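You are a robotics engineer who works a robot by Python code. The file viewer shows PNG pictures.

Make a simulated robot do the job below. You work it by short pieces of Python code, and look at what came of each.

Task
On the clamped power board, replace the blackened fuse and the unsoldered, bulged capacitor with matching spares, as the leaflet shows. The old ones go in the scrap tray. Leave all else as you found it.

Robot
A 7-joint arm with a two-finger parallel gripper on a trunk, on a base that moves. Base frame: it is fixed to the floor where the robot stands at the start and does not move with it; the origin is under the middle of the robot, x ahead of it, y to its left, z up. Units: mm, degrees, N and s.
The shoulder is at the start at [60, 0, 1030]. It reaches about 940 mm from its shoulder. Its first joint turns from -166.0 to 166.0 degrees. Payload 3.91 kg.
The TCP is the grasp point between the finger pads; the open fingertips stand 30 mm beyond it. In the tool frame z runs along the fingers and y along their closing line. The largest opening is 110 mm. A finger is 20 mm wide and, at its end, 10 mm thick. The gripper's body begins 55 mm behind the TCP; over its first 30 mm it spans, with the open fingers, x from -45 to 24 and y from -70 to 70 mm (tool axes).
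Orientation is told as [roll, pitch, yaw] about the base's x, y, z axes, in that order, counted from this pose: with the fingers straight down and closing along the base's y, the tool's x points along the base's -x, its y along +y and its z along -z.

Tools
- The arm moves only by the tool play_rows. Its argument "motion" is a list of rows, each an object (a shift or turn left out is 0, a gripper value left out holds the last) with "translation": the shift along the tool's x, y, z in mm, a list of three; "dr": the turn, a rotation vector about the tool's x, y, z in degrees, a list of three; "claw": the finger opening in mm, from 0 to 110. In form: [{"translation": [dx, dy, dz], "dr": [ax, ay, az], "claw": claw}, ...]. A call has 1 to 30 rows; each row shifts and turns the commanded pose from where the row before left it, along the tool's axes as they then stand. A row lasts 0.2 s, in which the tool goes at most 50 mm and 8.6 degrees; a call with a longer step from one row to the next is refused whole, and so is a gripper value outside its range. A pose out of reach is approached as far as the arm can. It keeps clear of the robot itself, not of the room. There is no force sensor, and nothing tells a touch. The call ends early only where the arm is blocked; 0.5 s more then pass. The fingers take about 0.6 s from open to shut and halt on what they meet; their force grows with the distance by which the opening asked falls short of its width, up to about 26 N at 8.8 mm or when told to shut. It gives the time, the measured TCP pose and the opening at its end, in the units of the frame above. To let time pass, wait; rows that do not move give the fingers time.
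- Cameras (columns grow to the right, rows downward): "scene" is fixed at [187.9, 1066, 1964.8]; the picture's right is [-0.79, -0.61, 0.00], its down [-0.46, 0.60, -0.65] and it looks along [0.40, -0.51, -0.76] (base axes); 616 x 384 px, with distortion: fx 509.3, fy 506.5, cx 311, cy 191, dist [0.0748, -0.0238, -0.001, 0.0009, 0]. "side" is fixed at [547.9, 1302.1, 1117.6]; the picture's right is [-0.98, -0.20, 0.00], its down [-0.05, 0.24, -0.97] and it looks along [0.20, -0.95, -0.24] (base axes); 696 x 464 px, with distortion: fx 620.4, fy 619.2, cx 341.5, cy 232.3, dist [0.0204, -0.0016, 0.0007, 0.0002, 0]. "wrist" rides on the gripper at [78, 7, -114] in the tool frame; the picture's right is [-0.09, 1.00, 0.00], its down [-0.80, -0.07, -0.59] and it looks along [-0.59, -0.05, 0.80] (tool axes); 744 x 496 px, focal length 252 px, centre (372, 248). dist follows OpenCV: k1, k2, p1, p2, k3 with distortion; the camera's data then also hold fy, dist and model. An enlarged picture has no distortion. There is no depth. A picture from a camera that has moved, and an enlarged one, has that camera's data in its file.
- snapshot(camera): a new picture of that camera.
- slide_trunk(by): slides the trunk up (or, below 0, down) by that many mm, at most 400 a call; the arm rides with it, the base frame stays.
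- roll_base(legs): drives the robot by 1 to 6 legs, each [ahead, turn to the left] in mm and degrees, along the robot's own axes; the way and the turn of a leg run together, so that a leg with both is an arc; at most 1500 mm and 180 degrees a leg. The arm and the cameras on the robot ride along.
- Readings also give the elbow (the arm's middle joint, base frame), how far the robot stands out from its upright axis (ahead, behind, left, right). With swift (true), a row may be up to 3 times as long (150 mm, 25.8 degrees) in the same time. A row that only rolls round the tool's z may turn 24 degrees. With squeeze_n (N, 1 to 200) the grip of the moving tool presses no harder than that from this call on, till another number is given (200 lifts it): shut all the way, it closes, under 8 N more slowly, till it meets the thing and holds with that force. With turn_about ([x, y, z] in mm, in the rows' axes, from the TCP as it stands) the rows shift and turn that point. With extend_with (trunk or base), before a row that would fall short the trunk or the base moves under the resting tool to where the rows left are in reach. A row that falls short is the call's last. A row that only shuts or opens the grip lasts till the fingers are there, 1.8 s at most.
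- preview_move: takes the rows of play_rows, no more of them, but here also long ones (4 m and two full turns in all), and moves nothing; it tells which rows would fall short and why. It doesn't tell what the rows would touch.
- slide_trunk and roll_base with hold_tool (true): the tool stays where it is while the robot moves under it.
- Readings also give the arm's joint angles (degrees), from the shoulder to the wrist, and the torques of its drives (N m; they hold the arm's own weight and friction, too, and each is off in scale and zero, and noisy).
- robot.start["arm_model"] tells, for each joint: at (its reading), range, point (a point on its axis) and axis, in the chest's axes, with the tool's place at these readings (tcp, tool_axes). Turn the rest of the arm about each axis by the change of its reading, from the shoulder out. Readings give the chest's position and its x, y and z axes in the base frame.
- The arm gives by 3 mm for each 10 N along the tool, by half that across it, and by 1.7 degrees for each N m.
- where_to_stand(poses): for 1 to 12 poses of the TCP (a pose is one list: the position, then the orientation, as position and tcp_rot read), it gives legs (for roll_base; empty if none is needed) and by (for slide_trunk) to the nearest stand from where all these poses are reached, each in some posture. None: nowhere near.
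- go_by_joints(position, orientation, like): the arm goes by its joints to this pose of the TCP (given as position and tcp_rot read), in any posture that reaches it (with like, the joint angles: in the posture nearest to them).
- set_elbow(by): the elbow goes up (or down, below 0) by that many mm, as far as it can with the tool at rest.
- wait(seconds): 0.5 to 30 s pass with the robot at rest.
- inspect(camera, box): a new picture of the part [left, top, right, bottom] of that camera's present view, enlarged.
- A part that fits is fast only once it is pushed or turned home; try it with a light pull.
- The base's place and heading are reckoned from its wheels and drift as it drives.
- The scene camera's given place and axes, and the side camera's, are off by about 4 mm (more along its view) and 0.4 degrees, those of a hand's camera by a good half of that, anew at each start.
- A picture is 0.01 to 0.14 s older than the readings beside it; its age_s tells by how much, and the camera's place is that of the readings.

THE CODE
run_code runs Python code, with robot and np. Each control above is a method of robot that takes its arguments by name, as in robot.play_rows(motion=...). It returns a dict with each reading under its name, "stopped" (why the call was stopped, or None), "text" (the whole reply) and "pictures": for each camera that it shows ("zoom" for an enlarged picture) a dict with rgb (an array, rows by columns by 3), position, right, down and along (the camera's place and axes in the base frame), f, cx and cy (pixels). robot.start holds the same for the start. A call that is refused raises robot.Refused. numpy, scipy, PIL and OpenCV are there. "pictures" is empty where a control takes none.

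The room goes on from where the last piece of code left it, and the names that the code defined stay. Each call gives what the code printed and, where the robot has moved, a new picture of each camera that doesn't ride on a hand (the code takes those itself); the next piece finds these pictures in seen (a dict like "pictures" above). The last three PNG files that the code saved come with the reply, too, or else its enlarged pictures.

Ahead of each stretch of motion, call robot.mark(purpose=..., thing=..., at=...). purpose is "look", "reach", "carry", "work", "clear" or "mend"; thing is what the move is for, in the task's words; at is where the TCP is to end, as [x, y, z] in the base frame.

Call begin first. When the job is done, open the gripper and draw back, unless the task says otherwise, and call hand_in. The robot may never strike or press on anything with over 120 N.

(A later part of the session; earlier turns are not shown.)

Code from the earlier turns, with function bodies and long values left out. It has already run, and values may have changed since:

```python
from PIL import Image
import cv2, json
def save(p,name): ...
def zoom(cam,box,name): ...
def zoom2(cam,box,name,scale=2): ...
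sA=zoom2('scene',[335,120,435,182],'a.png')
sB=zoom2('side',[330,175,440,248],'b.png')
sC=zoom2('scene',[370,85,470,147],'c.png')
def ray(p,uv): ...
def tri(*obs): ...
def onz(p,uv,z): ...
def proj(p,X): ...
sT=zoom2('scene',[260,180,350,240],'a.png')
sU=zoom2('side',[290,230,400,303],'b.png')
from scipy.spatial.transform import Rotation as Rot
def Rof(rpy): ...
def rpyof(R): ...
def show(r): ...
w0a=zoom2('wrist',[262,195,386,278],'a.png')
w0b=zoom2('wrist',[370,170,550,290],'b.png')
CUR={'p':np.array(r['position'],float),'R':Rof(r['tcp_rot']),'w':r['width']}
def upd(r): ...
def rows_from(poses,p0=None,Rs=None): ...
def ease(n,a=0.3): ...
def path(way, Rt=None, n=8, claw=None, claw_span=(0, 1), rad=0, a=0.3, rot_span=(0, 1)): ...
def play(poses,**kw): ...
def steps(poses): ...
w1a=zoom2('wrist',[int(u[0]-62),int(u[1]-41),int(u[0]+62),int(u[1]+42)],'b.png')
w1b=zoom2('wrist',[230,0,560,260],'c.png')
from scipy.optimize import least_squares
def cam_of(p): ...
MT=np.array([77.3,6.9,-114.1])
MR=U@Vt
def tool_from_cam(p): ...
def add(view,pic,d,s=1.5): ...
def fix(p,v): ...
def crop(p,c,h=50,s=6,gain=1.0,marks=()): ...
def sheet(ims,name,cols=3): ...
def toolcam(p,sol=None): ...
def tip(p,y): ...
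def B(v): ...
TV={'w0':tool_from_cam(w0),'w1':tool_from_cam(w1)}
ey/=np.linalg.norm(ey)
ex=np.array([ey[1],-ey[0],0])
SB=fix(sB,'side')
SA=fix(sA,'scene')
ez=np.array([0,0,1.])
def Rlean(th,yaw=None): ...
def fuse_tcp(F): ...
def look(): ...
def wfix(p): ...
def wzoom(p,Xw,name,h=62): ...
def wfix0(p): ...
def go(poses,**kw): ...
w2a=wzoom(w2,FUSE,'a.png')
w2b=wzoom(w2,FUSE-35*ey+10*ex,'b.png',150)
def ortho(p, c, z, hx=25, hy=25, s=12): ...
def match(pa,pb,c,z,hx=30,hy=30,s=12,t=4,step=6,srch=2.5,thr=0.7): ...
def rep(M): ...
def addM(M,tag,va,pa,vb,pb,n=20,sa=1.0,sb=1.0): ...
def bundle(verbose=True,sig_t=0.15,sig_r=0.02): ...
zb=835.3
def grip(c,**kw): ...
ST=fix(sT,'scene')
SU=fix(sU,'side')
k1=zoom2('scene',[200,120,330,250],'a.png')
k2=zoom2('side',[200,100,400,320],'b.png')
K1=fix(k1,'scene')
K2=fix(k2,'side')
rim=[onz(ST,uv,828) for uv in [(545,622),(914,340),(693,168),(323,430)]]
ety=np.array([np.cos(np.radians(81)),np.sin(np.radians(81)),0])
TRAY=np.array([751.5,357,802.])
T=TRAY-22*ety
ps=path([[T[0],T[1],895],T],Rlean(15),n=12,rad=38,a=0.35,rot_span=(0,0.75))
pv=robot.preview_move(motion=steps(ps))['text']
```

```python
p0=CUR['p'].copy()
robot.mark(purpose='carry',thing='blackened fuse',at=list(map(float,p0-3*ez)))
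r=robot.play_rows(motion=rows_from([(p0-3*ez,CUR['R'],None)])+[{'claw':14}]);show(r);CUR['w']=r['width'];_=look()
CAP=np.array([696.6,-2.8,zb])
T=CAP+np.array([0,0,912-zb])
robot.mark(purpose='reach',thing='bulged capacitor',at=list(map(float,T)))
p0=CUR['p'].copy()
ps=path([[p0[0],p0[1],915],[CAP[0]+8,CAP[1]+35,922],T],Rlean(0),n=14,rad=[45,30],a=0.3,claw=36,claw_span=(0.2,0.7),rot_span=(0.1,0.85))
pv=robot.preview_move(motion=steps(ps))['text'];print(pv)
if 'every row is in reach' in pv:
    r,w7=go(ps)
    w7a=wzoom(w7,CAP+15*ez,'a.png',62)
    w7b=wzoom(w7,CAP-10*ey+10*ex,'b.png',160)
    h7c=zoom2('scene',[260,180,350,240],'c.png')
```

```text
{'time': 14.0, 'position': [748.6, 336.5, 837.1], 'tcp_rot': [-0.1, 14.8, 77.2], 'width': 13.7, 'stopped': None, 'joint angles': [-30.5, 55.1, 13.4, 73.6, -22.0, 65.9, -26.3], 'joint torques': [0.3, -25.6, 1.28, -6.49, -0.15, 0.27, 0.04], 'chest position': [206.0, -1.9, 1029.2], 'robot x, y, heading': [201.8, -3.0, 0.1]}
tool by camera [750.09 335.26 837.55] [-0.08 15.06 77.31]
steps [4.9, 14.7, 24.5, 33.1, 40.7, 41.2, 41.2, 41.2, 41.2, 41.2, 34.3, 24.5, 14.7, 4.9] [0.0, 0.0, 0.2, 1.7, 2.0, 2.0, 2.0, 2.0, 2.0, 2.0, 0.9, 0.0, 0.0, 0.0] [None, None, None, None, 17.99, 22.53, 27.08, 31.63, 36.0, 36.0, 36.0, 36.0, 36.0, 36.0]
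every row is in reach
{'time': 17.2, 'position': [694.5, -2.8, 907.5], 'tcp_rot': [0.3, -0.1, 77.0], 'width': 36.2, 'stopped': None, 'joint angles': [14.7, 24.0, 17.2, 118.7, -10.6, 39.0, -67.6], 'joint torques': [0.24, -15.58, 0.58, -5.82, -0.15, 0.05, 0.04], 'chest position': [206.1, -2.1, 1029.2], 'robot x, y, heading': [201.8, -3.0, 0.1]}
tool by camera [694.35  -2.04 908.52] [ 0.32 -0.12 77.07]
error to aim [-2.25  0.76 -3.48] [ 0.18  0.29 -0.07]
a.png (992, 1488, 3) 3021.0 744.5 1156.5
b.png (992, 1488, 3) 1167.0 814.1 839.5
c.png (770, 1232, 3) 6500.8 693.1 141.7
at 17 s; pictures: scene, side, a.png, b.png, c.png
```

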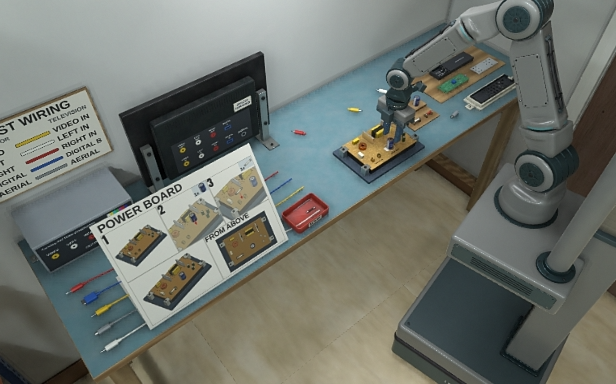

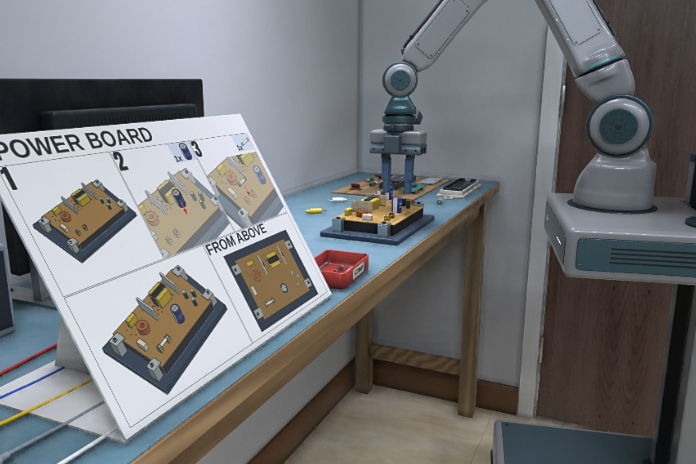

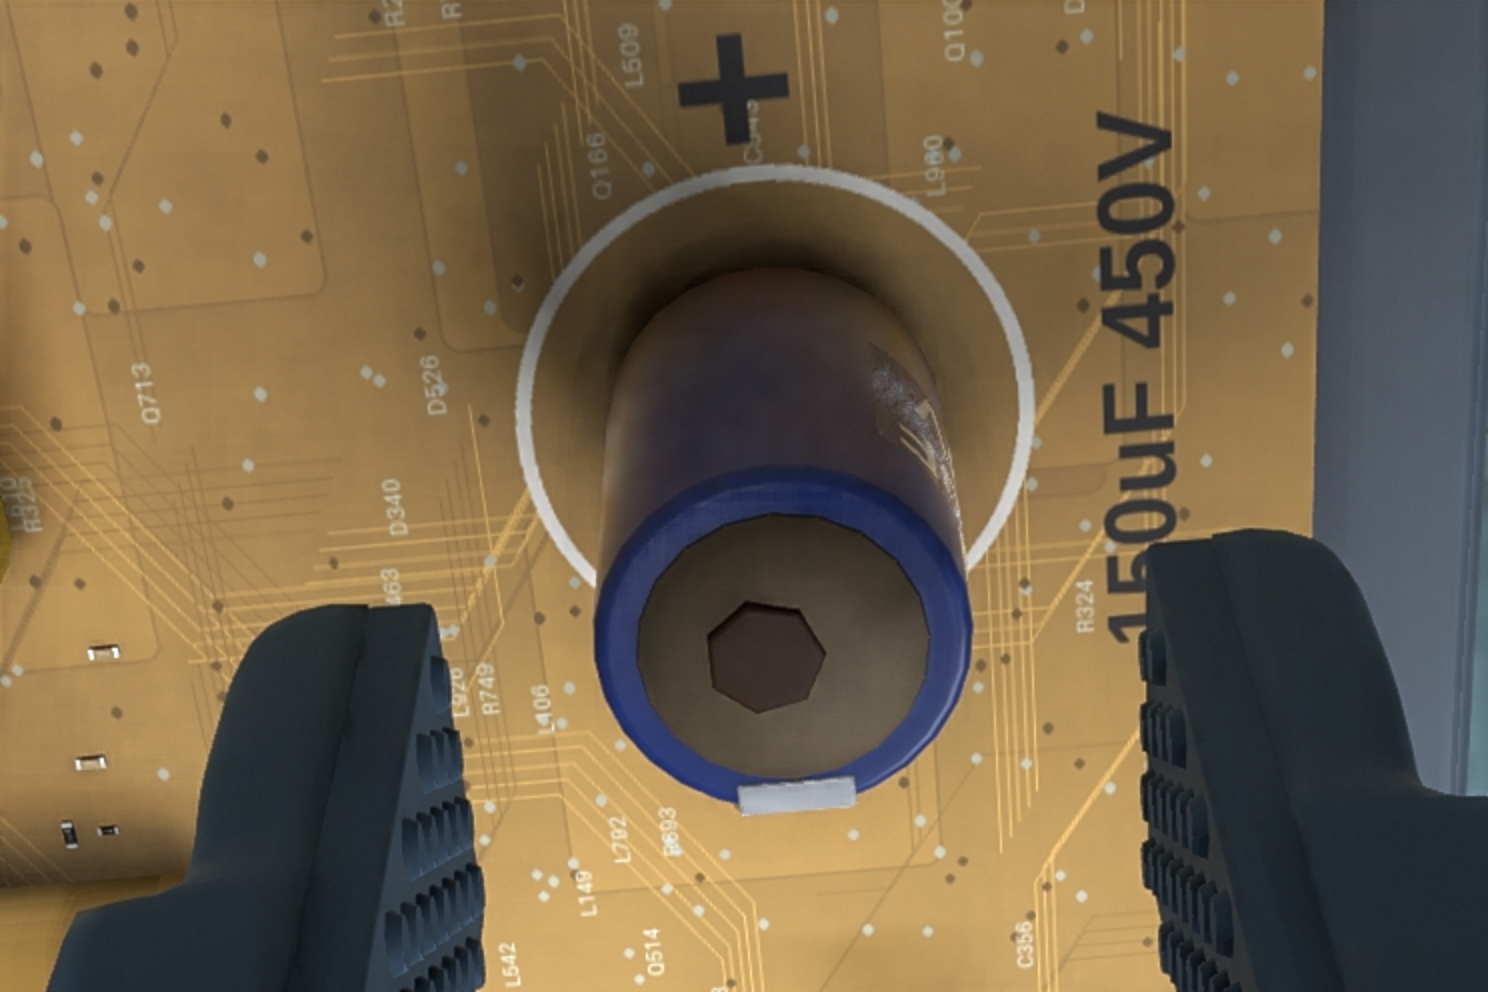

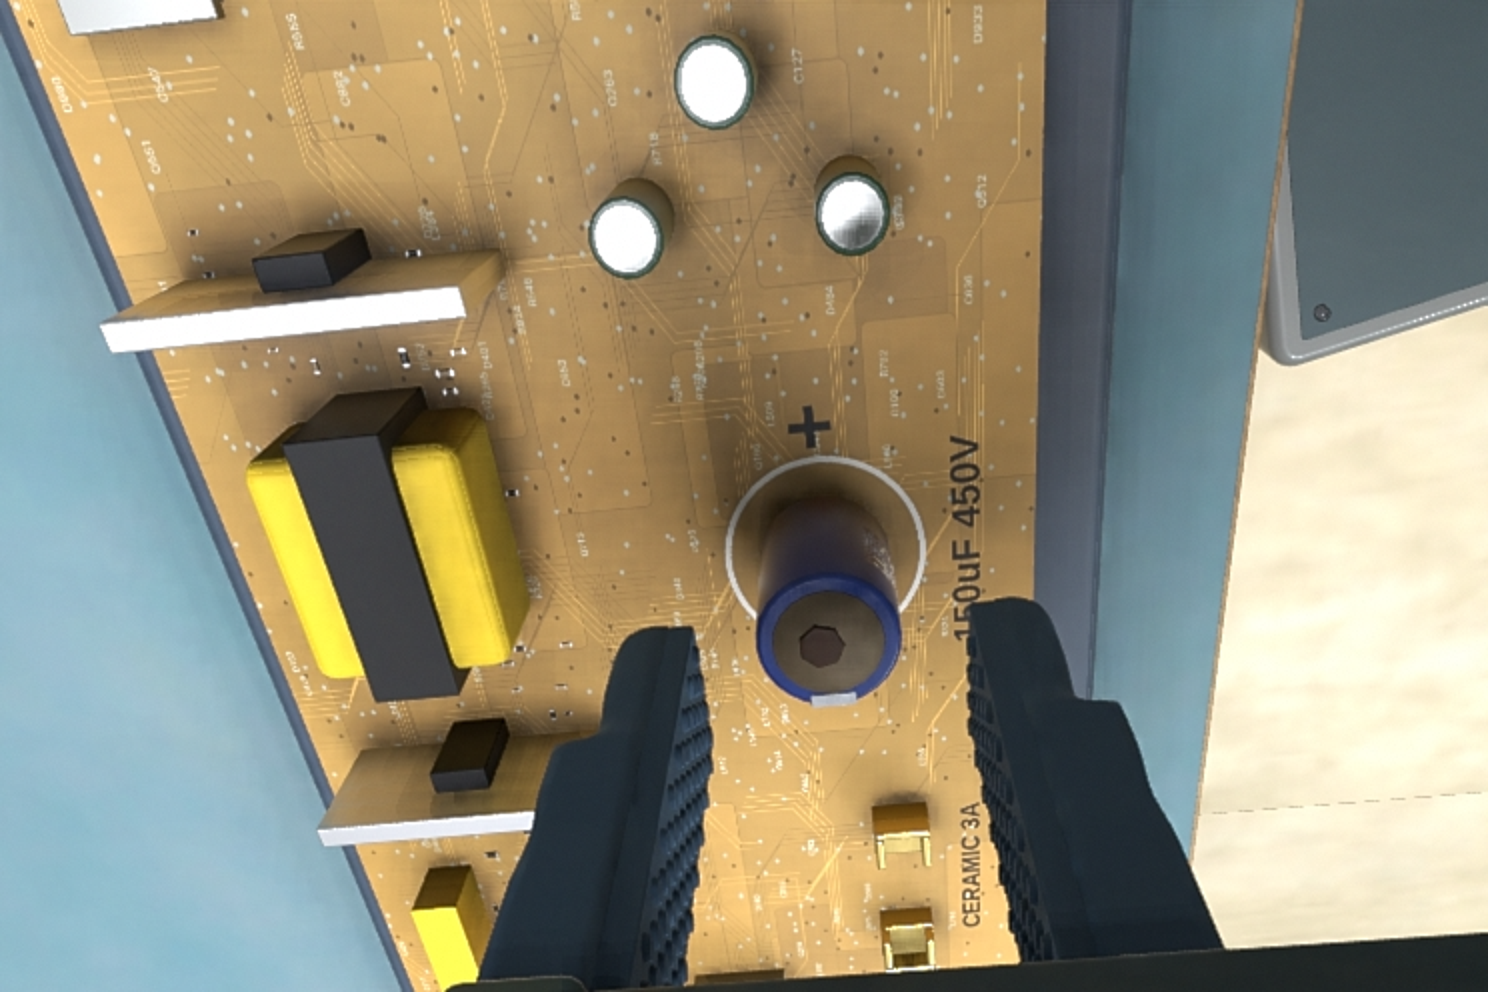

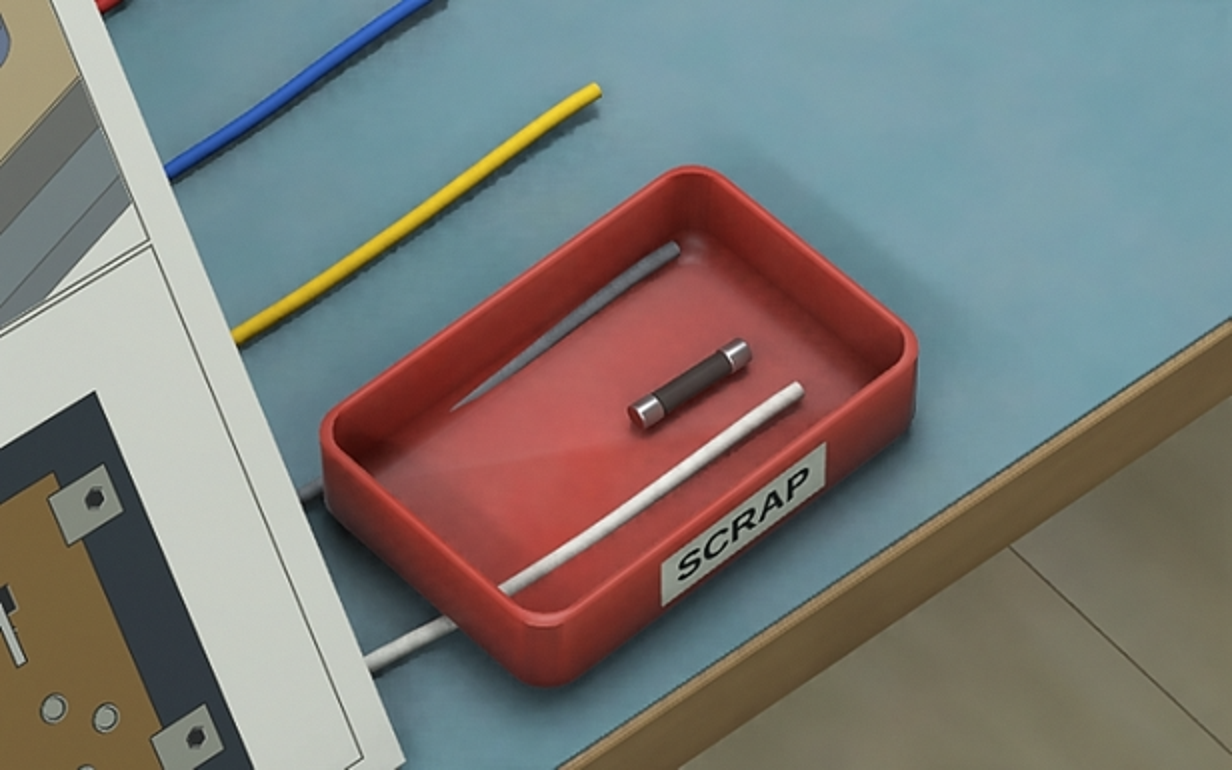

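```python
TV['w7']=tool_from_cam(w7)
Ma=match(wfix(w1b),w7b,CAP+20*ex,zb,70,60,s=8,t=5);rep(Ma)
Mb=match(wfix(w0b),w7b,CAP+20*ex-30*ey,zb,70,60,s=8,t=5,thr=0.6);rep(Mb)
Mc=match(wfix(w2b['raw']),w7b,CAP+20*ex,zb,70,60,s=8,t=5);rep(Mc)
addM(Ma,'d','w1',wfix(w1b),'w7',w7b,20,.7,.7);addM(Mb,'e','w0',wfix(w0b),'w7',w7b,20,.7,.7);addM(Mc,'f','w2',wfix(w2b['raw']),'w7',w7b,20,.7,.7)
add('w7',w7a,dict(oldcap=(765,657),plus=(733,89)),2);add('w7',w7b,dict(g1=(852,212),g2=(714,81),g3=(627,237)),1.2)
CAMS,X,SOL=bundle(sig_t=0.5,sig_r=0.05)
Z=np.array([v for k,v in X.items() if k[0]=='_']);print(Z[:,2].mean(),Z[:,2].std(),np.linalg.lstsq(np.c_[Z[:,0]-700,Z[:,1]-20,np.ones(len(Z))],Z[:,2],rcond=None)[0])
```

```text
91 shift ex,ey [-0.54 -0.58] spread [0.25 0.39]
124 shift ex,ey [-0.39 -0.05] spread [0.12 0.09]
71 shift ex,ey [-0.81  0.46] spread [0.11 0.36]
cost 44.34272296962229 scene [-1.5104 -0.4612 -0.2595  0.2191  0.0882 -0.0993] side [-3.895   0.9298 -1.7486 -0.0709  0.0336 -0.2722]
mount [ 1.9236 -3.6734 -1.8422  0.0791  0.221   0.1167] sd [0.2889 0.2529 0.3283 0.0901 0.0805 0.0514] finger [-0.1558  0.9214 -0.0257]
w0 [ 0.5025 -0.0905  0.3059  0.0183 -0.0115  0.0333]
w1 [-0.5087 -0.4713  0.4737 -0.0122 -0.0162  0.    ]
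w2 [-0.3412  0.4466 -0.3383  0.001   0.0061 -0.0268]
w7 [ 0.3901  0.1061 -0.4188 -0.0015  0.0029 -0.038 ]
{'blkF': [746.15, -162.5, 813.05], 'bolt1': [704.79, 121.41, 841.37], 'bolt2': [802.07, 98.8, 841.16], 'bolt3': [655.9, -93.29, 841.49], 'bolt4': [753.58, -115.55, 840.61], 'brown': [759.95, -198.78, 845.66], 'cF': [685.91, 115.83, 834.66], 'cL': [816.7, 85.43, 834.89], 'cR': [641.32, -79.46, 834.78], 'cardF': [684.74, -148.32, 803.57], 'cardR': [657.28, -270.05, 803.51], 'cl1a': [691.88, 108.02, 837.83], 'cl1b': [710.78, 103.75, 837.91], 'g1': [675.69, -52.89, 853.03], 'g2': [687.72, -71.86, 852.82], 'g3': [704.79, -59.36, 852.78], 'hs1a': [790.94, 9.28, 860.74], 'hs1b': [744.48, 19.86, 861.26], 'newcap': [746.76, -257.25, 845.7], 'oldcap': [696.24, -2.9, 870.35], 'plus': [691.15, -23.23, 835.45], 'wb1': [754.35, 91.61, 846.65], 'wb2': [752.24, 82.2, 846.69]}
[('wb2', 'side', array([2.7, 1.4])), ('cl1a', 'w0', array([ 2.9, -0.7])), ('side', 'w1', array([-5.9,  1.6]))]
835.1748025398782 0.2996106726309408 [ -0.0008   0.0026 835.2489]
at 17 s; pictures: none, as the robot has not moved
```

```python
zb=835.2
ey=X['cF']-X['cR'];ey[2]=0;ey/=np.linalg.norm(ey);ex=np.array([ey[1],-ey[0],0]);print('board yaw',np.degrees(np.arctan2(ey[1],ey[0])))
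raw=lambda p:p.get('raw',p)
REF={'w0b':fix(w0b,'w0'),'w1a':fix(w1a,'w1'),'w1b':fix(w1b,'w1'),'w2a':fix(w2a,'w2'),'w2b':fix(w2b,'w2'),'w7a':fix(w7a,'w7'),'w7b':fix(w7b,'w7')}
SA=fix(sA,'scene');SB=fix(sB,'side');SC=fix(sC,'scene');W0a=fix(w0a,'w0')
def withpose(p,t,R):
    q=dict(p);q['position']=t+R@(MT+SOL[12:15]);q['right'],q['down'],q['along']=(R@MR@Rot.from_rotvec(SOL[15:18],degrees=True).as_matrix()).T;return q
def locate(pairs,c,hx=60,hy=55,verbose=True):
    t0,R0_=tool_from_cam(raw(pairs[0][0]));D=[]
    for p,refs in pairs:
        q=withpose(p,t0,R0_)
        for rf in refs:
            for a,b,mx in match(REF[rf],q,c,zb,hx,hy,s=10,t=3.5,step=5,thr=0.7):
                v=b-q['position'];Rc=np.array([q['right'],q['down'],q['along']]);v=Rc@v;D.append(np.r_[a,v[:2]/v[2]])
    D=np.array(D)
    def e(x):
        q=withpose({},t0+x[:3],Rot.from_rotvec(x[3:],degrees=True).as_matrix()@R0_);Rc=np.array([q['right'],q['down'],q['along']]);v=(D[:,:3]-q['position'])@Rc.T
        return (v[:,:2]/v[:,2:]-D[:,3:])*180
    k=max(1,np.sqrt(len(D)/30))
    s=least_squares(lambda x:np.r_[e(x).ravel()/(0.06*k),x/np.r_[[.7]*3,[.05]*3]],np.zeros(6),loss='soft_l1')
    t=t0+s.x[:3];R=Rot.from_rotvec(s.x[3:],degrees=True).as_matrix()@R0_
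    if verbose: print('located',len(D),'pts; corr',s.x.round(2),'rms mm',np.median(np.abs(e(s.x))).round(3),'tool',t.round(2),rpyof(R).round(2))
    return t,R
def circ(P2):
    A=np.c_[2*P2,np.ones(len(P2))];s=np.linalg.lstsq(A,(P2**2).sum(1),rcond=None)[0];return s[:2],np.sqrt(s[2]+s[:2]@s[:2])
def ring(p,c,s=12):
    O=ortho(p,c,zb,25,25,s).astype(float);g=O[...,2];pts=[]
    for a in np.radians(np.arange(0,360,4)):
        rr=np.arange(14.5,19,0.05);xs=(25+rr*np.cos(a))*s-.5;ys=(25+rr*np.sin(a))*s-.5
        v=cv2.remap(g.astype(np.float32),xs[None].astype(np.float32),ys[None].astype(np.float32),cv2.INTER_LINEAR)[0]
        if v.max()-max(v[:4].mean(),v[-4:].mean())<35: continue
        wv=np.clip(v-(v.max()+max(v[:4].mean(),v[-4:].mean()))/2,0,None);r0=(wv*rr).sum()/wv.sum();pts.append([r0*np.cos(a),r0*np.sin(a)])
    pts=np.array(pts)
    for it in range(3):
        cc,rad=circ(pts);d=np.abs(np.linalg.norm(pts-cc,axis=1)-rad);pts=pts[d<max(0.12,np.percentile(d,85))]
    return np.array([c[0],c[1],zb])-cc[0]*ex+cc[1]*ey,rad,len(pts)
for k in('w7a','w7b','w2b','w1b','w0b'): print(k,ring(REF[k],np.array([695.7,-2.6,zb])))
# can top: the dome's rim
rim7=[(637,650),(783,514),(930,637),(661,571),(905,567),(667,722),(905,720),(730,768)]
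for z in(866.5,867.5,868.5):
    Pp=np.array([onz(REF['w7a'],uv,z) for uv in rim7]);print(z,circ(Pp[:,:2]))
    Pp=np.array([onz(REF['w2b'],uv,z) for uv in [(639,158),(704,84),(775,152),(709,227)]]);print(z,circ(Pp[:,:2]))
a,b=onz(REF['w7a'],(741,815),867.8),onz(REF['w7a'],(856,807),867.8);print('stripe',a,b,(a+b)/2)
Image.fromarray(np.hstack([ortho(W0a,X['newcap'],X['newcap'][2],15,15,20),ortho(REF['w7a'],CAP,867.5,15,15,20)])).save('a.png')
```

```text
board yaw 77.13923511976026
w7a (array([695.3451,  -1.6545, 835.2   ]), np.float64(16.583428647845047), 66)
w7b (array([695.4154,  -1.7864, 835.2   ]), np.float64(16.57664500232856), 64)
w2b (array([695.4194,  -1.8569, 835.2   ]), np.float64(16.570337469981474), 42)
w1b (array([695.4189,  -1.7633, 835.2   ]), np.float64(16.540388304544745), 58)
w0b (array([695.4221,  -1.7574, 835.2   ]), np.float64(16.555356622177754), 57)
866.5 (array([695.5064,  -1.178 ]), np.float64(8.449229673877138))
866.5 (array([695.4352,  -2.2153]), np.float64(8.379474732303901))
867.5 (array([695.3724,  -1.6711]), np.float64(8.395550343637716))
867.5 (array([695.469 ,  -1.7599]), np.float64(8.327597712938758))
868.5 (array([695.2383,  -2.1641]), np.float64(8.341871013362281))
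868.5 (array([695.5028,  -1.3046]), np.float64(8.275720693592472))
stripe [701.0844   7.8199 867.8   ] [694.4443   9.4505 867.8   ] [697.7643   8.6352 867.8   ]
at 17 s; pictures: a.png
```

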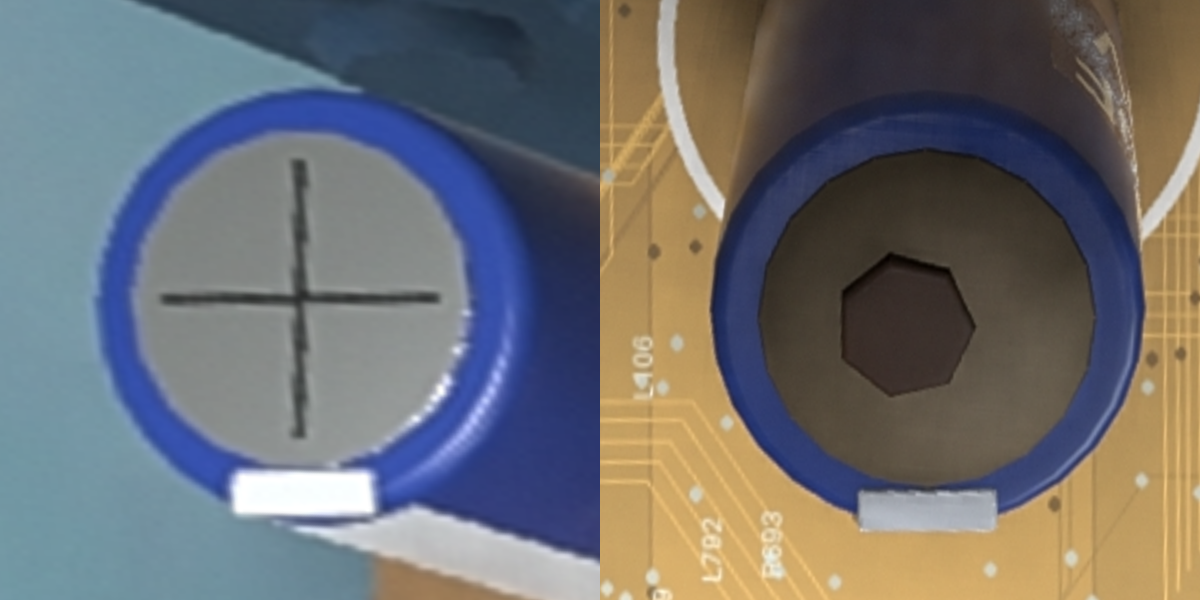

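```python
CAP=np.array([695.4,-1.76,zb]);CAPH=32.35
t,R=locate([(w7b,['w1b','w0b','w2b'])],CAP+10*ex);CUR['p'],CUR['R']=t,R
T=CAP+41*ez
robot.mark(purpose='reach',thing='bulged capacitor',at=list(map(float,T)))
ps=path([T+20*ez,T],Rlean(0),n=5,claw=31,rad=8,a=0.3);steps(ps)
r,w8=go(ps)
w8a=wzoom(w8,CAP+15*ez,'a.png',62)
w8b=wzoom(w8,CAP-25*ey+10*ex,'b.png',140)
t,R=locate([(w8b,['w7b','w1b','w0b'])],CAP+10*ex);print('cap top in tool',R.T@(CAP+CAPH*ez-t))
h8s=zoom2('side',[335,165,451,242],'c.png')
```

```text
located 365 pts; corr [ 0.37  0.12 -0.49  0.01 -0.03 -0.07] rms mm 0.031 tool [694.71  -1.92 908.03] [ 0.3  -0.13 77.  ]
steps [2.9, 8.7, 8.7, 8.7, 2.9] [0.0, 0.1, 0.1, 0.1, 0.0] [35.73, 34.31, 32.89, 31.47, 31.0]
{'time': 18.5, 'position': [693.7, -1.7, 878.0], 'tcp_rot': [-0.3, -0.3, 76.9], 'width': 30.9, 'stopped': None, 'joint angles': [13.4, 27.3, 15.8, 120.0, -12.7, 33.9, -65.8], 'joint torques': [0.38, -16.48, 0.6, -5.36, -0.08, -0.02, 0.03], 'chest position': [206.1, -2.0, 1029.2], 'robot x, y, heading': [201.8, -3.0, 0.1]}
tool by camera [694.48  -2.43 876.75] [-0.4  -0.07 77.11]
error to aim [-0.92 -0.67  0.55] [-0.02 -0.4  -0.03]
a.png (992, 1488, 3) 3021.0 696.5 880.5
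b.png (992, 1488, 3) 1337.8 824.3 905.7
located 361 pts; corr [ 0.25  0.46  0.72  0.05  0.06 -0.05] rms mm 0.031 tool [694.72  -1.96 877.47] [-0.32 -0.11 77.06]
cap top in tool [-0.3305 -0.5605  9.9207]
c.png (920, 1392, 3) 7395.2 82.9 804.1
at 19 s; pictures: scene, side, a.png, b.png, c.png
```

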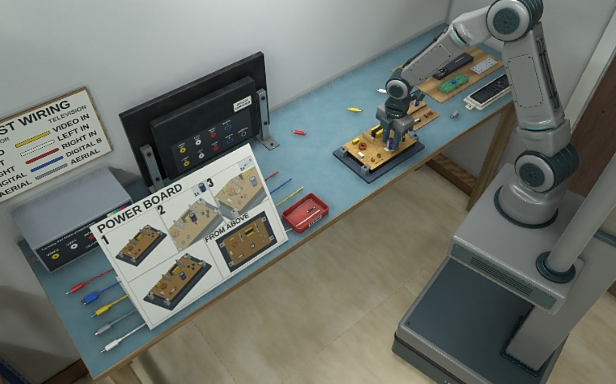

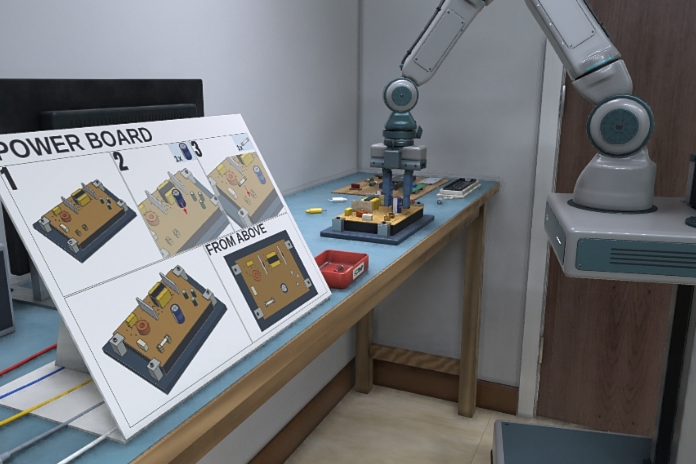

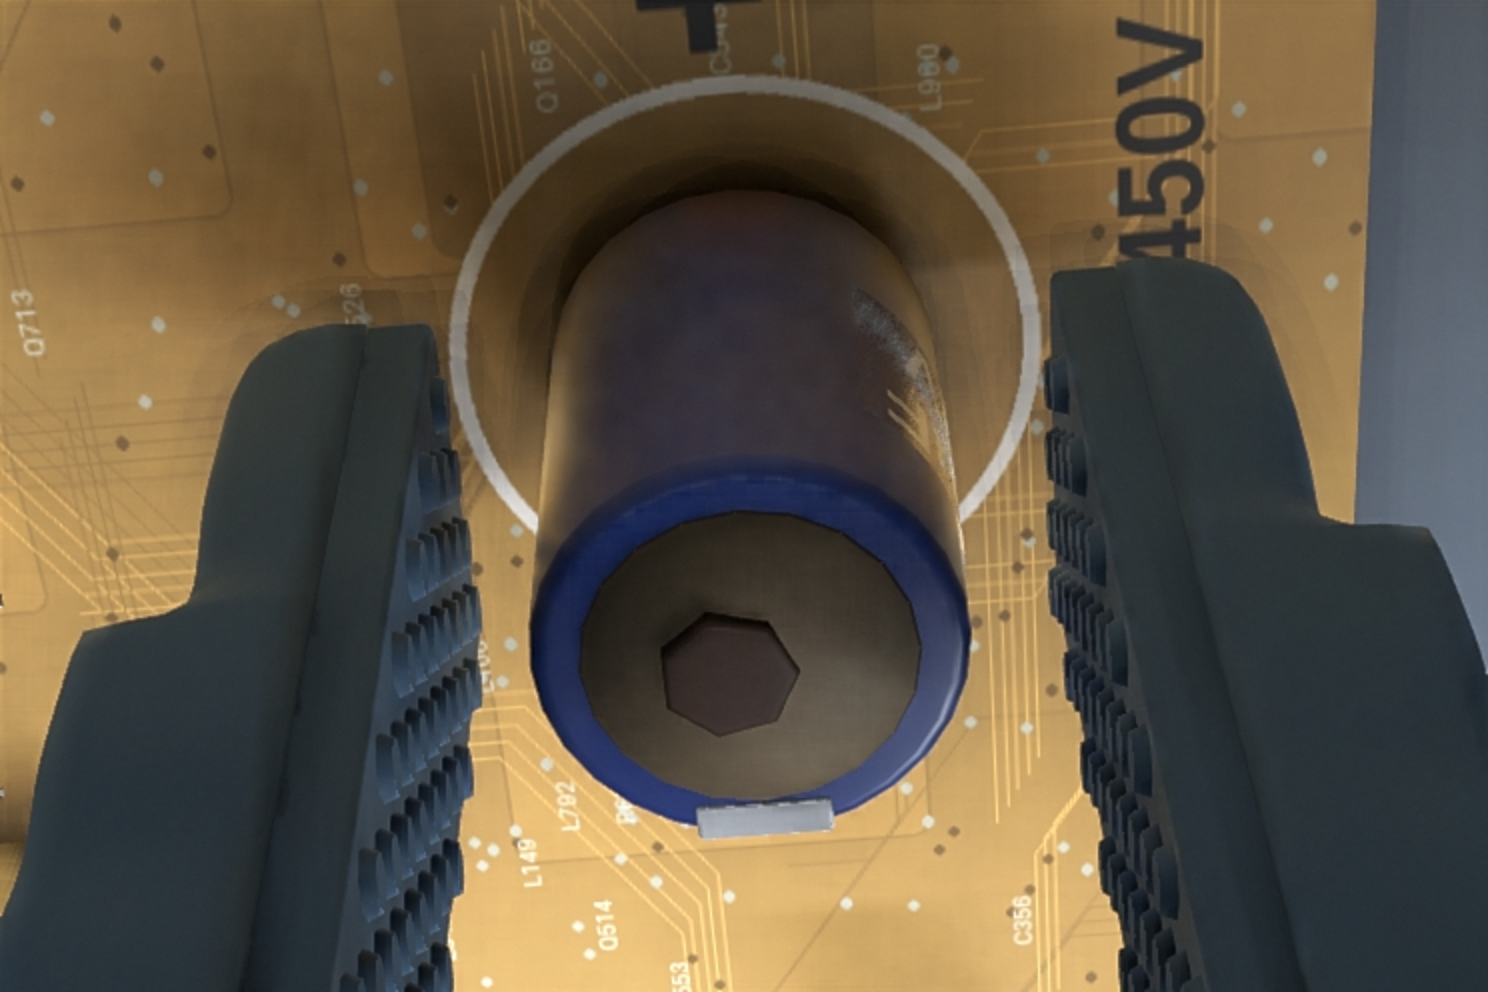

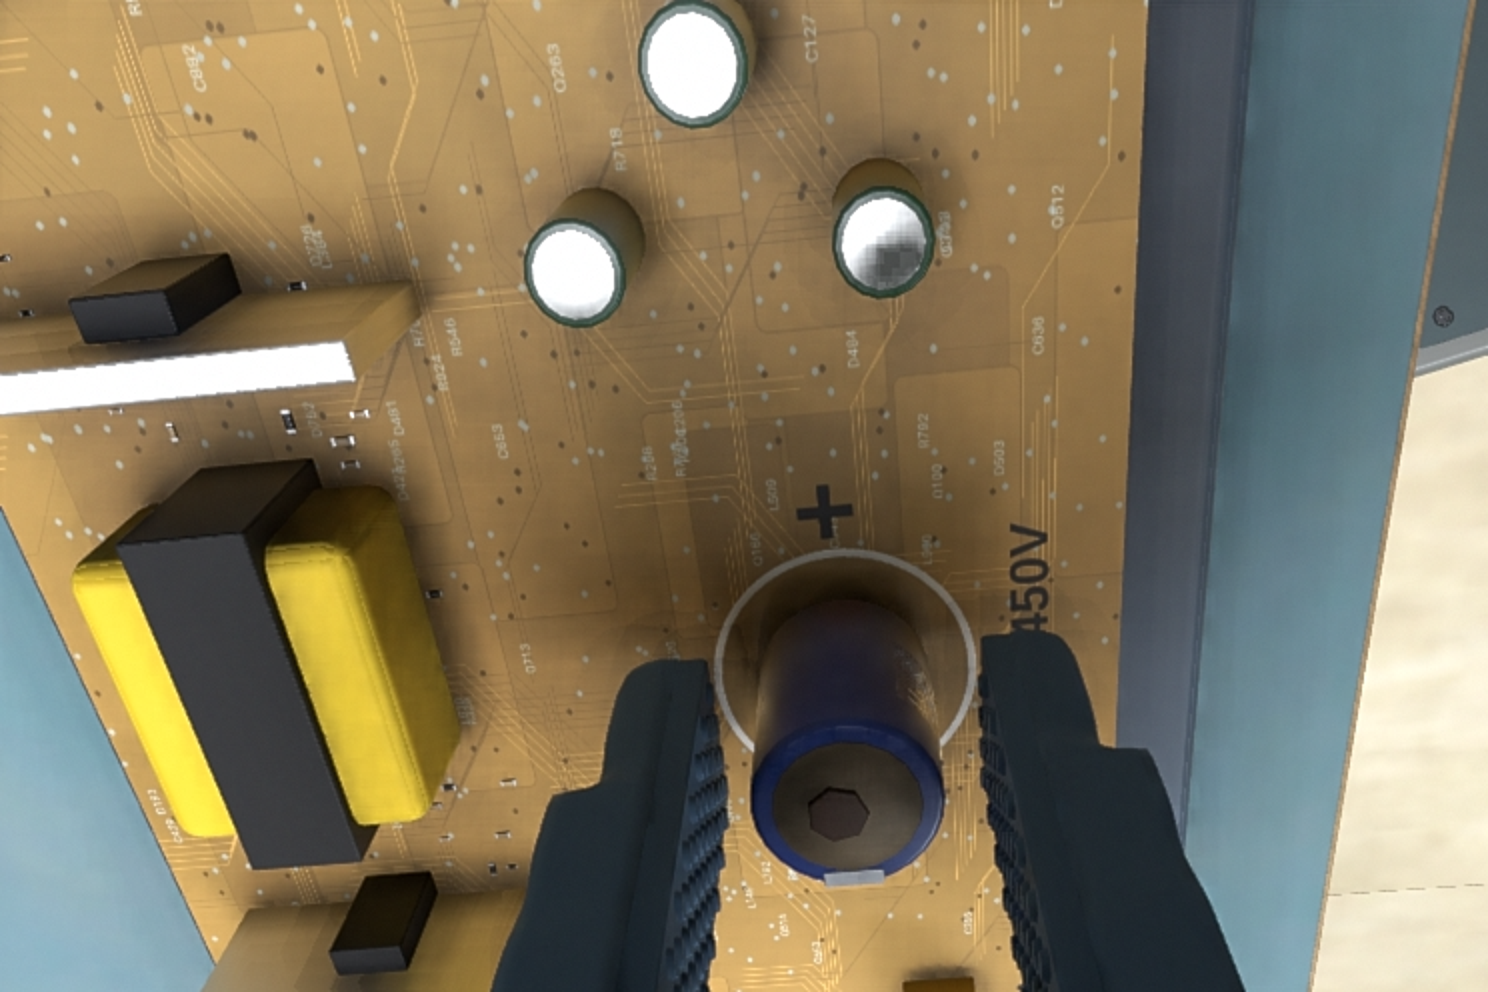

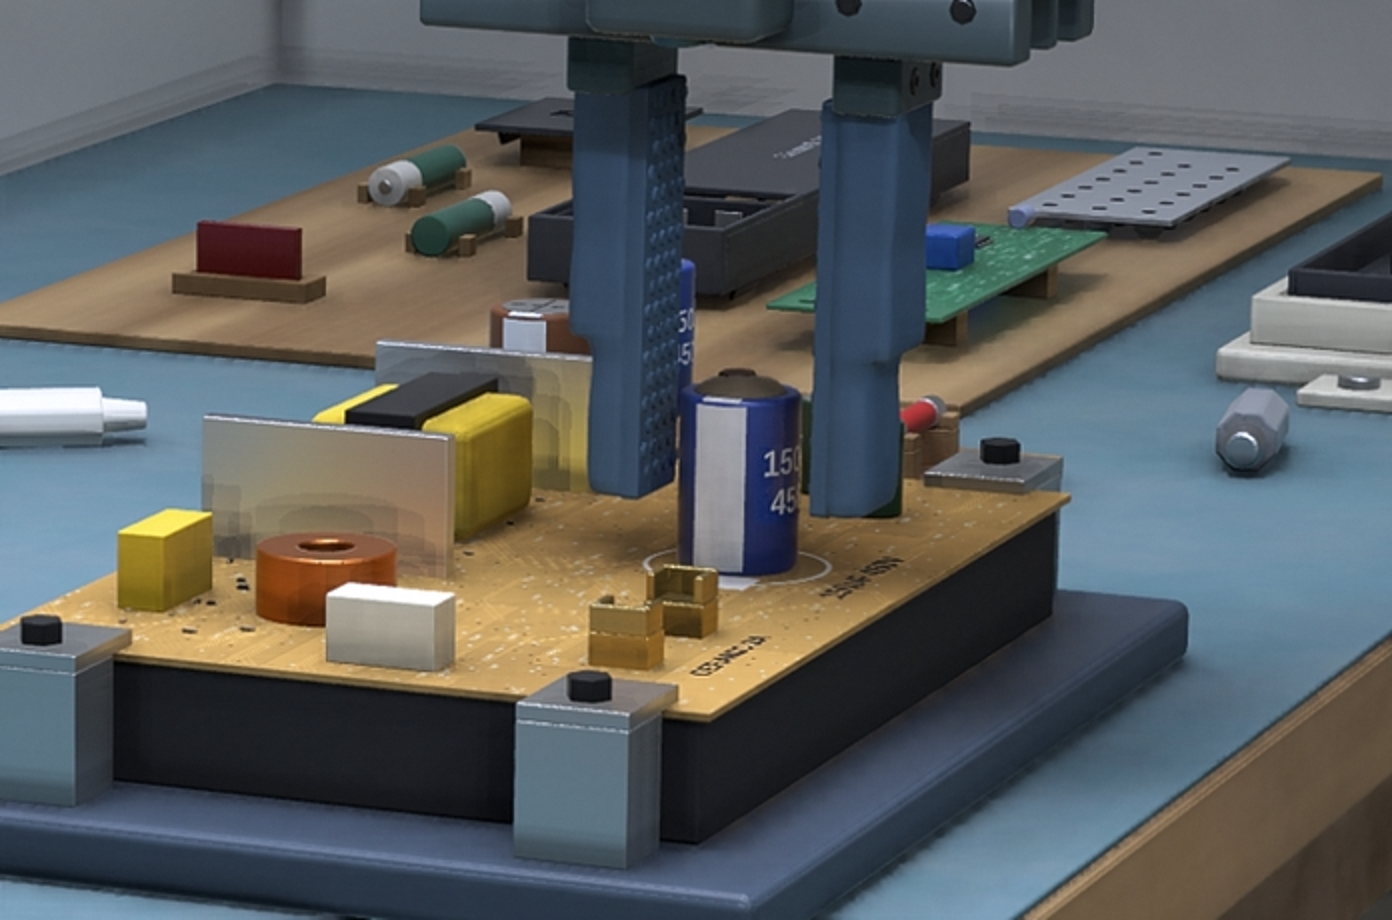

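```python
robot.mark(purpose='work',thing='bulged capacitor',at=list(map(float,CUR['p']+35*ez)))
r,w9=grip(0)
w9a=wzoom(w9,CAP+15*ez,'x.png',62)
w9b=wzoom(w9,CAP-25*ey+10*ex,'y.png',140)
T9=locate([(w9b,['w7b','w1b','w0b'])],CAP+10*ex);print('cap top in tool',T9[1].T@(CAP+CAPH*ez-T9[0]))
if 16<r['width']<23:
    p0=CUR['p'].copy()
    ps=[(p0+h*ez,CUR['R'],None) for h in (1.5,4,7,11,17,25,32,35)]
    r,w10=go(ps)
    w10a=wzoom(w10,CAP+20*ez,'a.png',70)
    h10s=zoom2('side',[335,165,451,242],'b.png')
    h10c=zoom2('scene',[335,115,438,179],'c.png')
```

```text
{'time': 19.1, 'position': [693.9, -1.8, 878.1], 'tcp_rot': [-0.3, -0.3, 76.9], 'width': 20.6, 'stopped': None, 'joint angles': [13.4, 27.3, 15.8, 120.0, -12.7, 33.8, -65.7], 'joint torques': [0.1, -16.63, 0.76, -4.67, -0.01, 0.07, 0.04], 'chest position': [206.1, -2.0, 1029.2], 'robot x, y, heading': [201.8, -3.0, 0.1]}
tool by camera [694.66  -2.54 876.86] [-0.43 -0.08 77.09]
x.png (992, 1488, 3) 3021.0 696.5 880.5
y.png (992, 1488, 3) 1337.8 824.3 905.7
located 360 pts; corr [ 0.4   0.18  0.26  0.04  0.06 -0.07] rms mm 0.031 tool [695.06  -2.36 877.12] [-0.36 -0.1  77.03]
cap top in tool [-0.6432 -0.1385  9.57  ]
{'time': 21.0, 'position': [695.4, -0.8, 912.1], 'tcp_rot': [-0.2, -0.2, 76.9], 'width': 20.6, 'stopped': None, 'joint angles': [14.6, 23.4, 17.4, 118.7, -10.7, 39.2, -67.3], 'joint torques': [-0.18, -16.0, 0.85, -6.21, 0.02, 0.09, 0.04], 'chest position': [206.1, -2.0, 1029.2], 'robot x, y, heading': [201.8, -3.0, 0.1]}
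tool by camera [694.99  -1.24 912.27] [-0.23 -0.03 77.07]
error to aim [0.33 1.29 0.42] [ 0.    0.2  -0.02]
a.png (992, 1488, 3) 2656.8 712.9 1066.3
b.png (920, 1392, 3) 7395.2 82.9 804.1
c.png (770, 1232, 3) 6102.6 -284.1 913.7
at 21 s; pictures: scene, side, a.png, b.png, c.png
```

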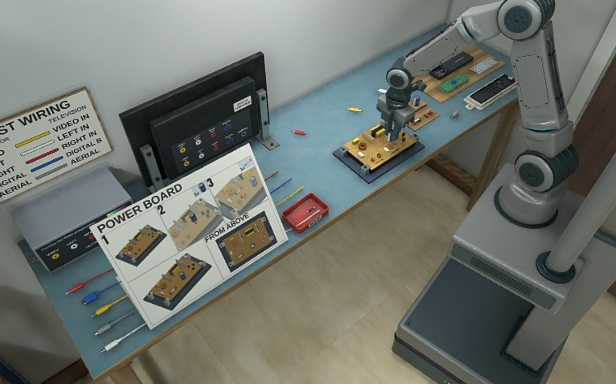

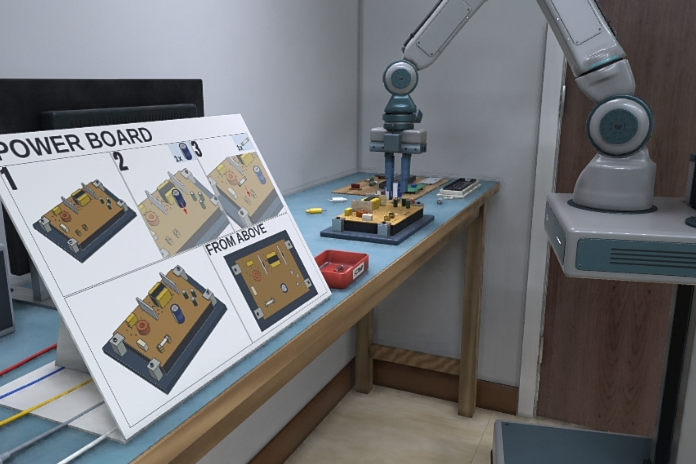

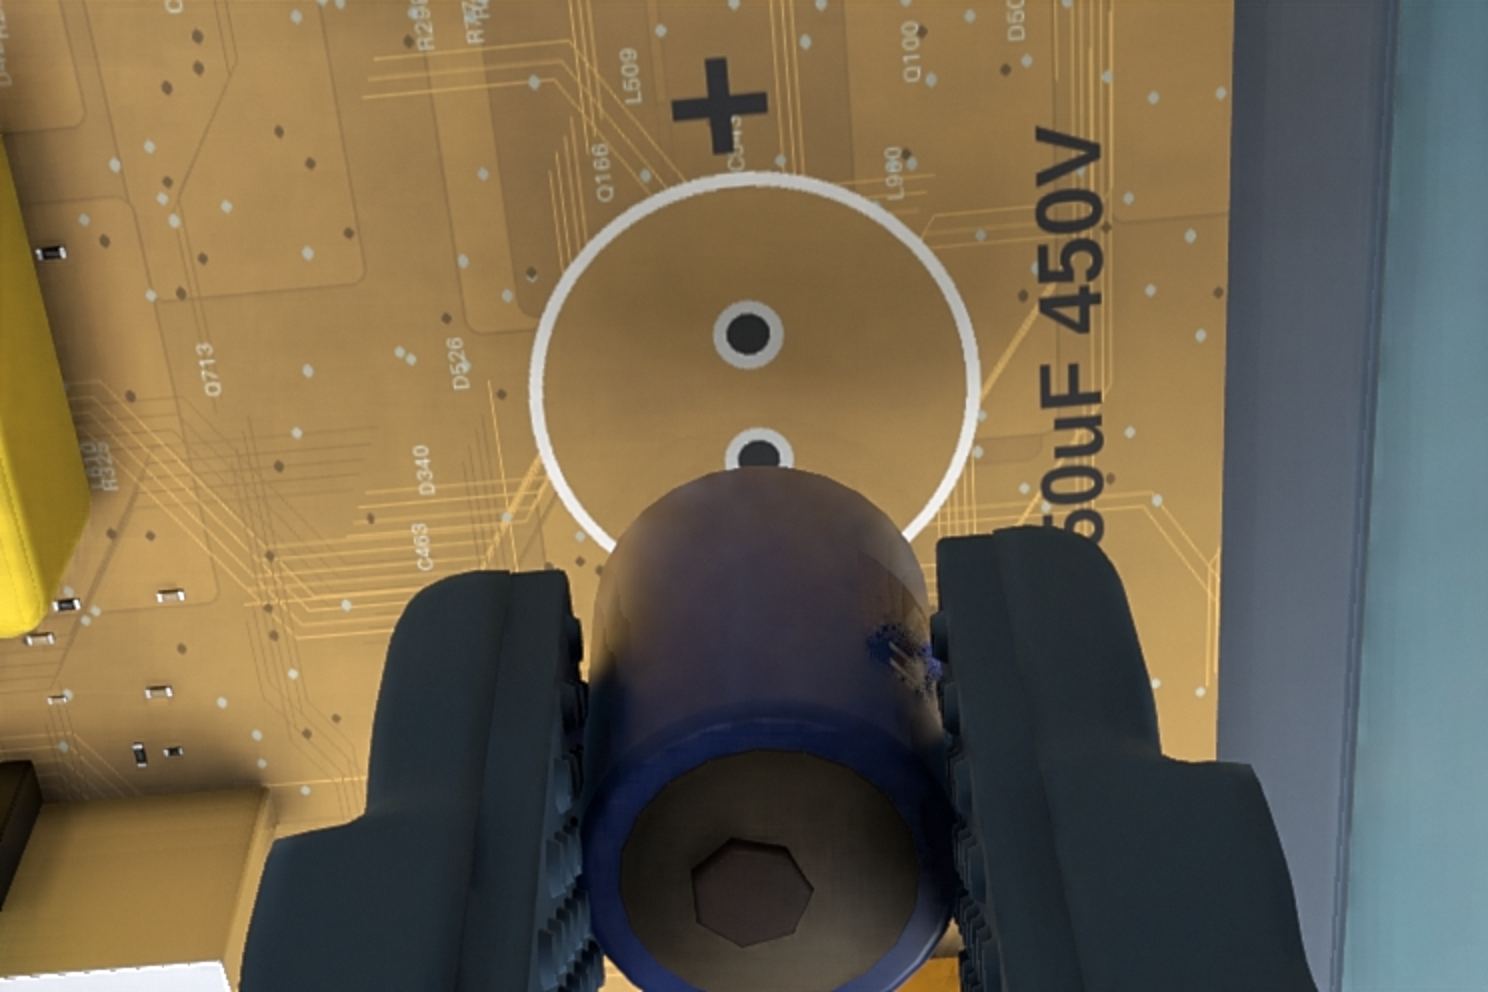

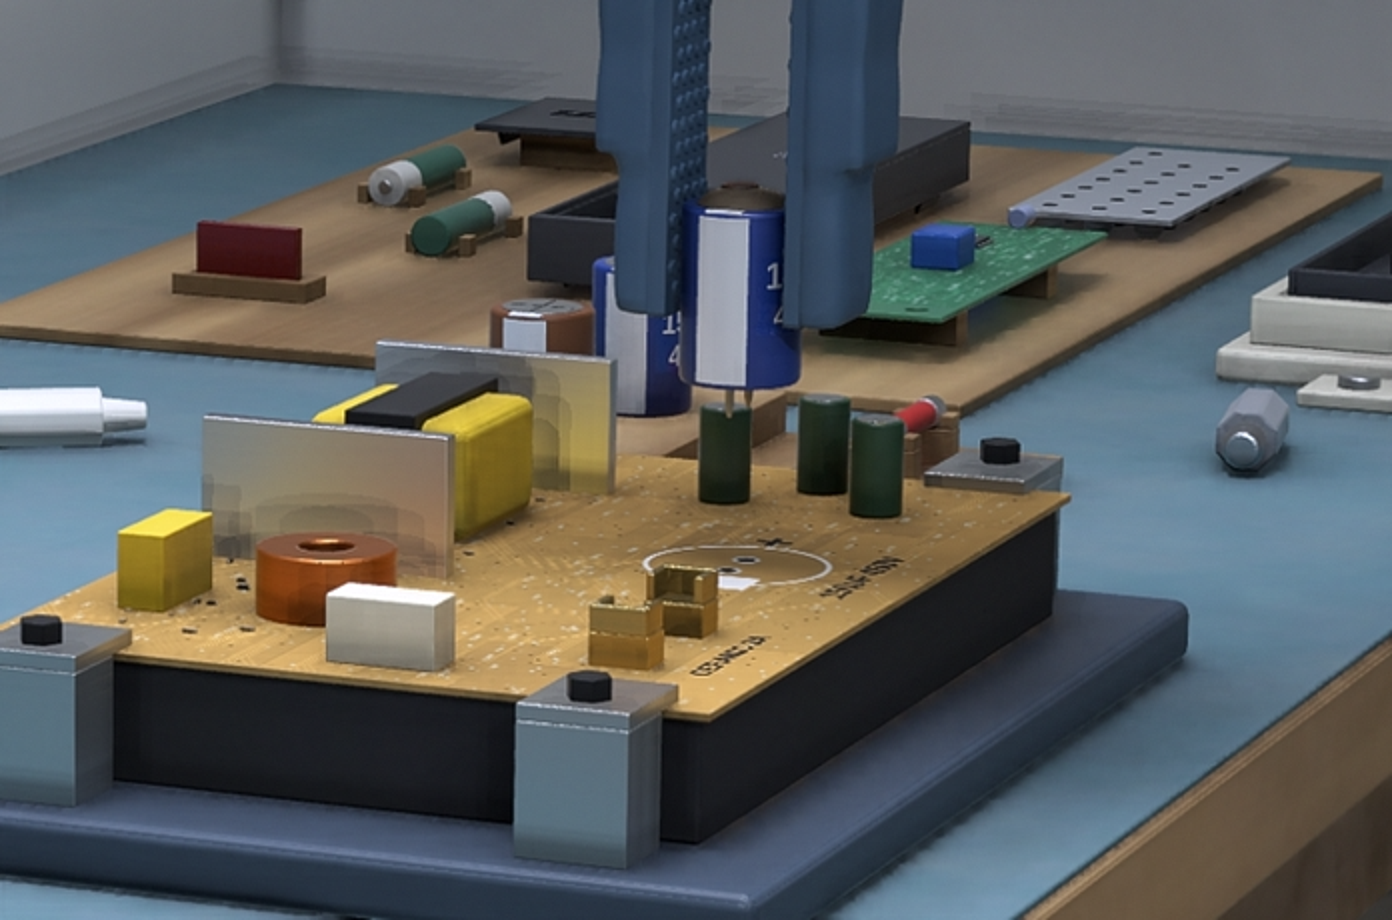

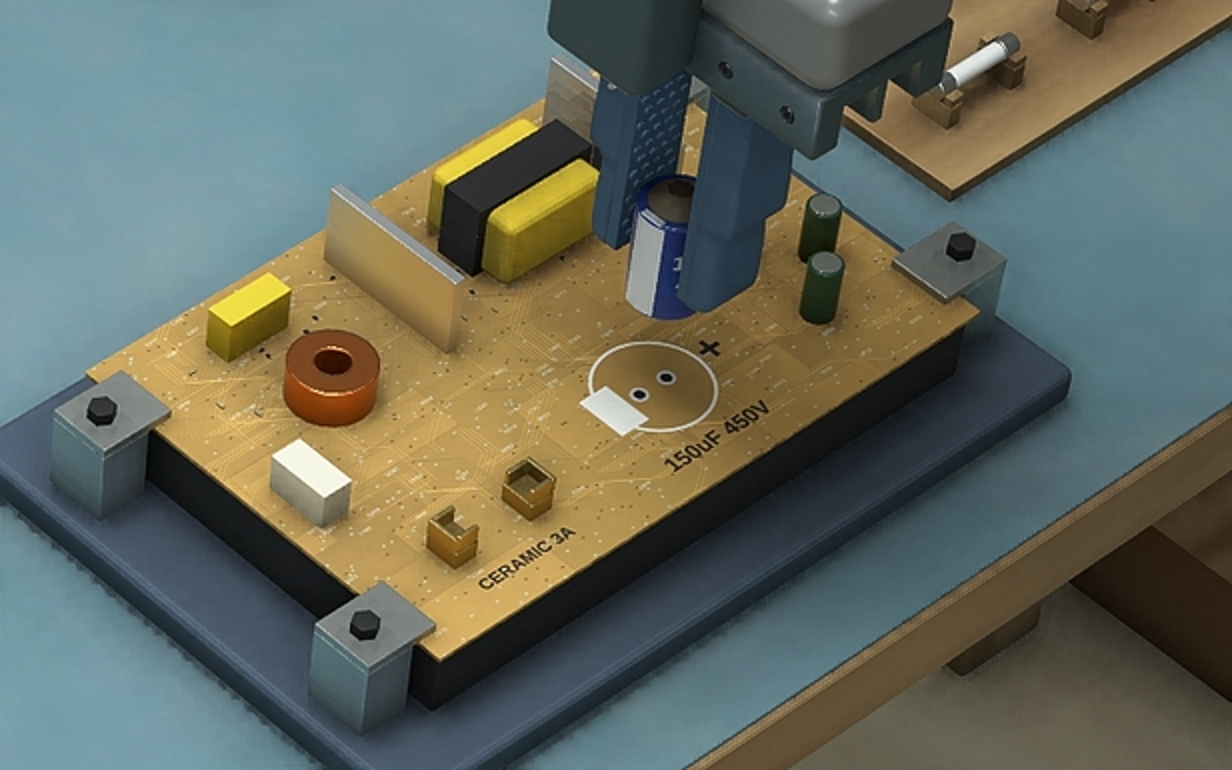

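```python
w10b=wzoom(w10,CAP-25*ey+10*ex,'y.png',140)
T10=locate([(w10a,['w7a']),(w10b,['w7b','w1b','w0b'])],CAP+10*ex);CUR['p'],CUR['R']=T10
Q=withpose(w10a,*T10);REF['w10a']=Q
h1,h2=onz(Q,(748,334),zb),onz(Q,(759,459),zb);print('holes',h1,h2,(h1+h2)/2,np.linalg.norm(h1-h2))
H10=fix(h10s,'side')
Ctop=T10[0]+T10[1]@(T9[1].T@(CAP+CAPH*ez-T9[0]));print('top',Ctop)
for d in (0,32.35,38,39): print(d,[proj(H10,Ctop-d*ez+s*5*ey).round(1) for s in(1,-1)])
f1=zoom2('side',[290,230,400,303],'a.png')
sheet([crop(h10s,(742,385),50,8),crop(f1,(620,480),100,4)],'b.png',2)
```

```text
y.png (992, 1488, 3) 1337.8 813.5 1001.3
located 468 pts; corr [ 0.38 -0.29 -1.    0.   -0.   -0.05] rms mm 0.026 tool [695.37  -1.54 911.28] [-0.24 -0.04 77.02]
holes [694.3351  -6.5434 835.2   ] [696.5323   3.1917 835.2   ] [695.4337  -1.6759 835.2   ] 9.980036113494497
top [695.6877  -0.946  901.7087]
0 [array([733.8, 205.3]), array([752.8, 197.1])]
32.35 [array([729.1, 384.2]), array([748. , 374.9])]
38 [array([728.3, 415.2]), array([747.2, 405.7])]
39 [array([728.1, 420.7]), array([747. , 411.1])]
a.png (920, 1392, 3) 7807.8 652.3 29.1
at 21 s; pictures: y.png, a.png, b.png
```

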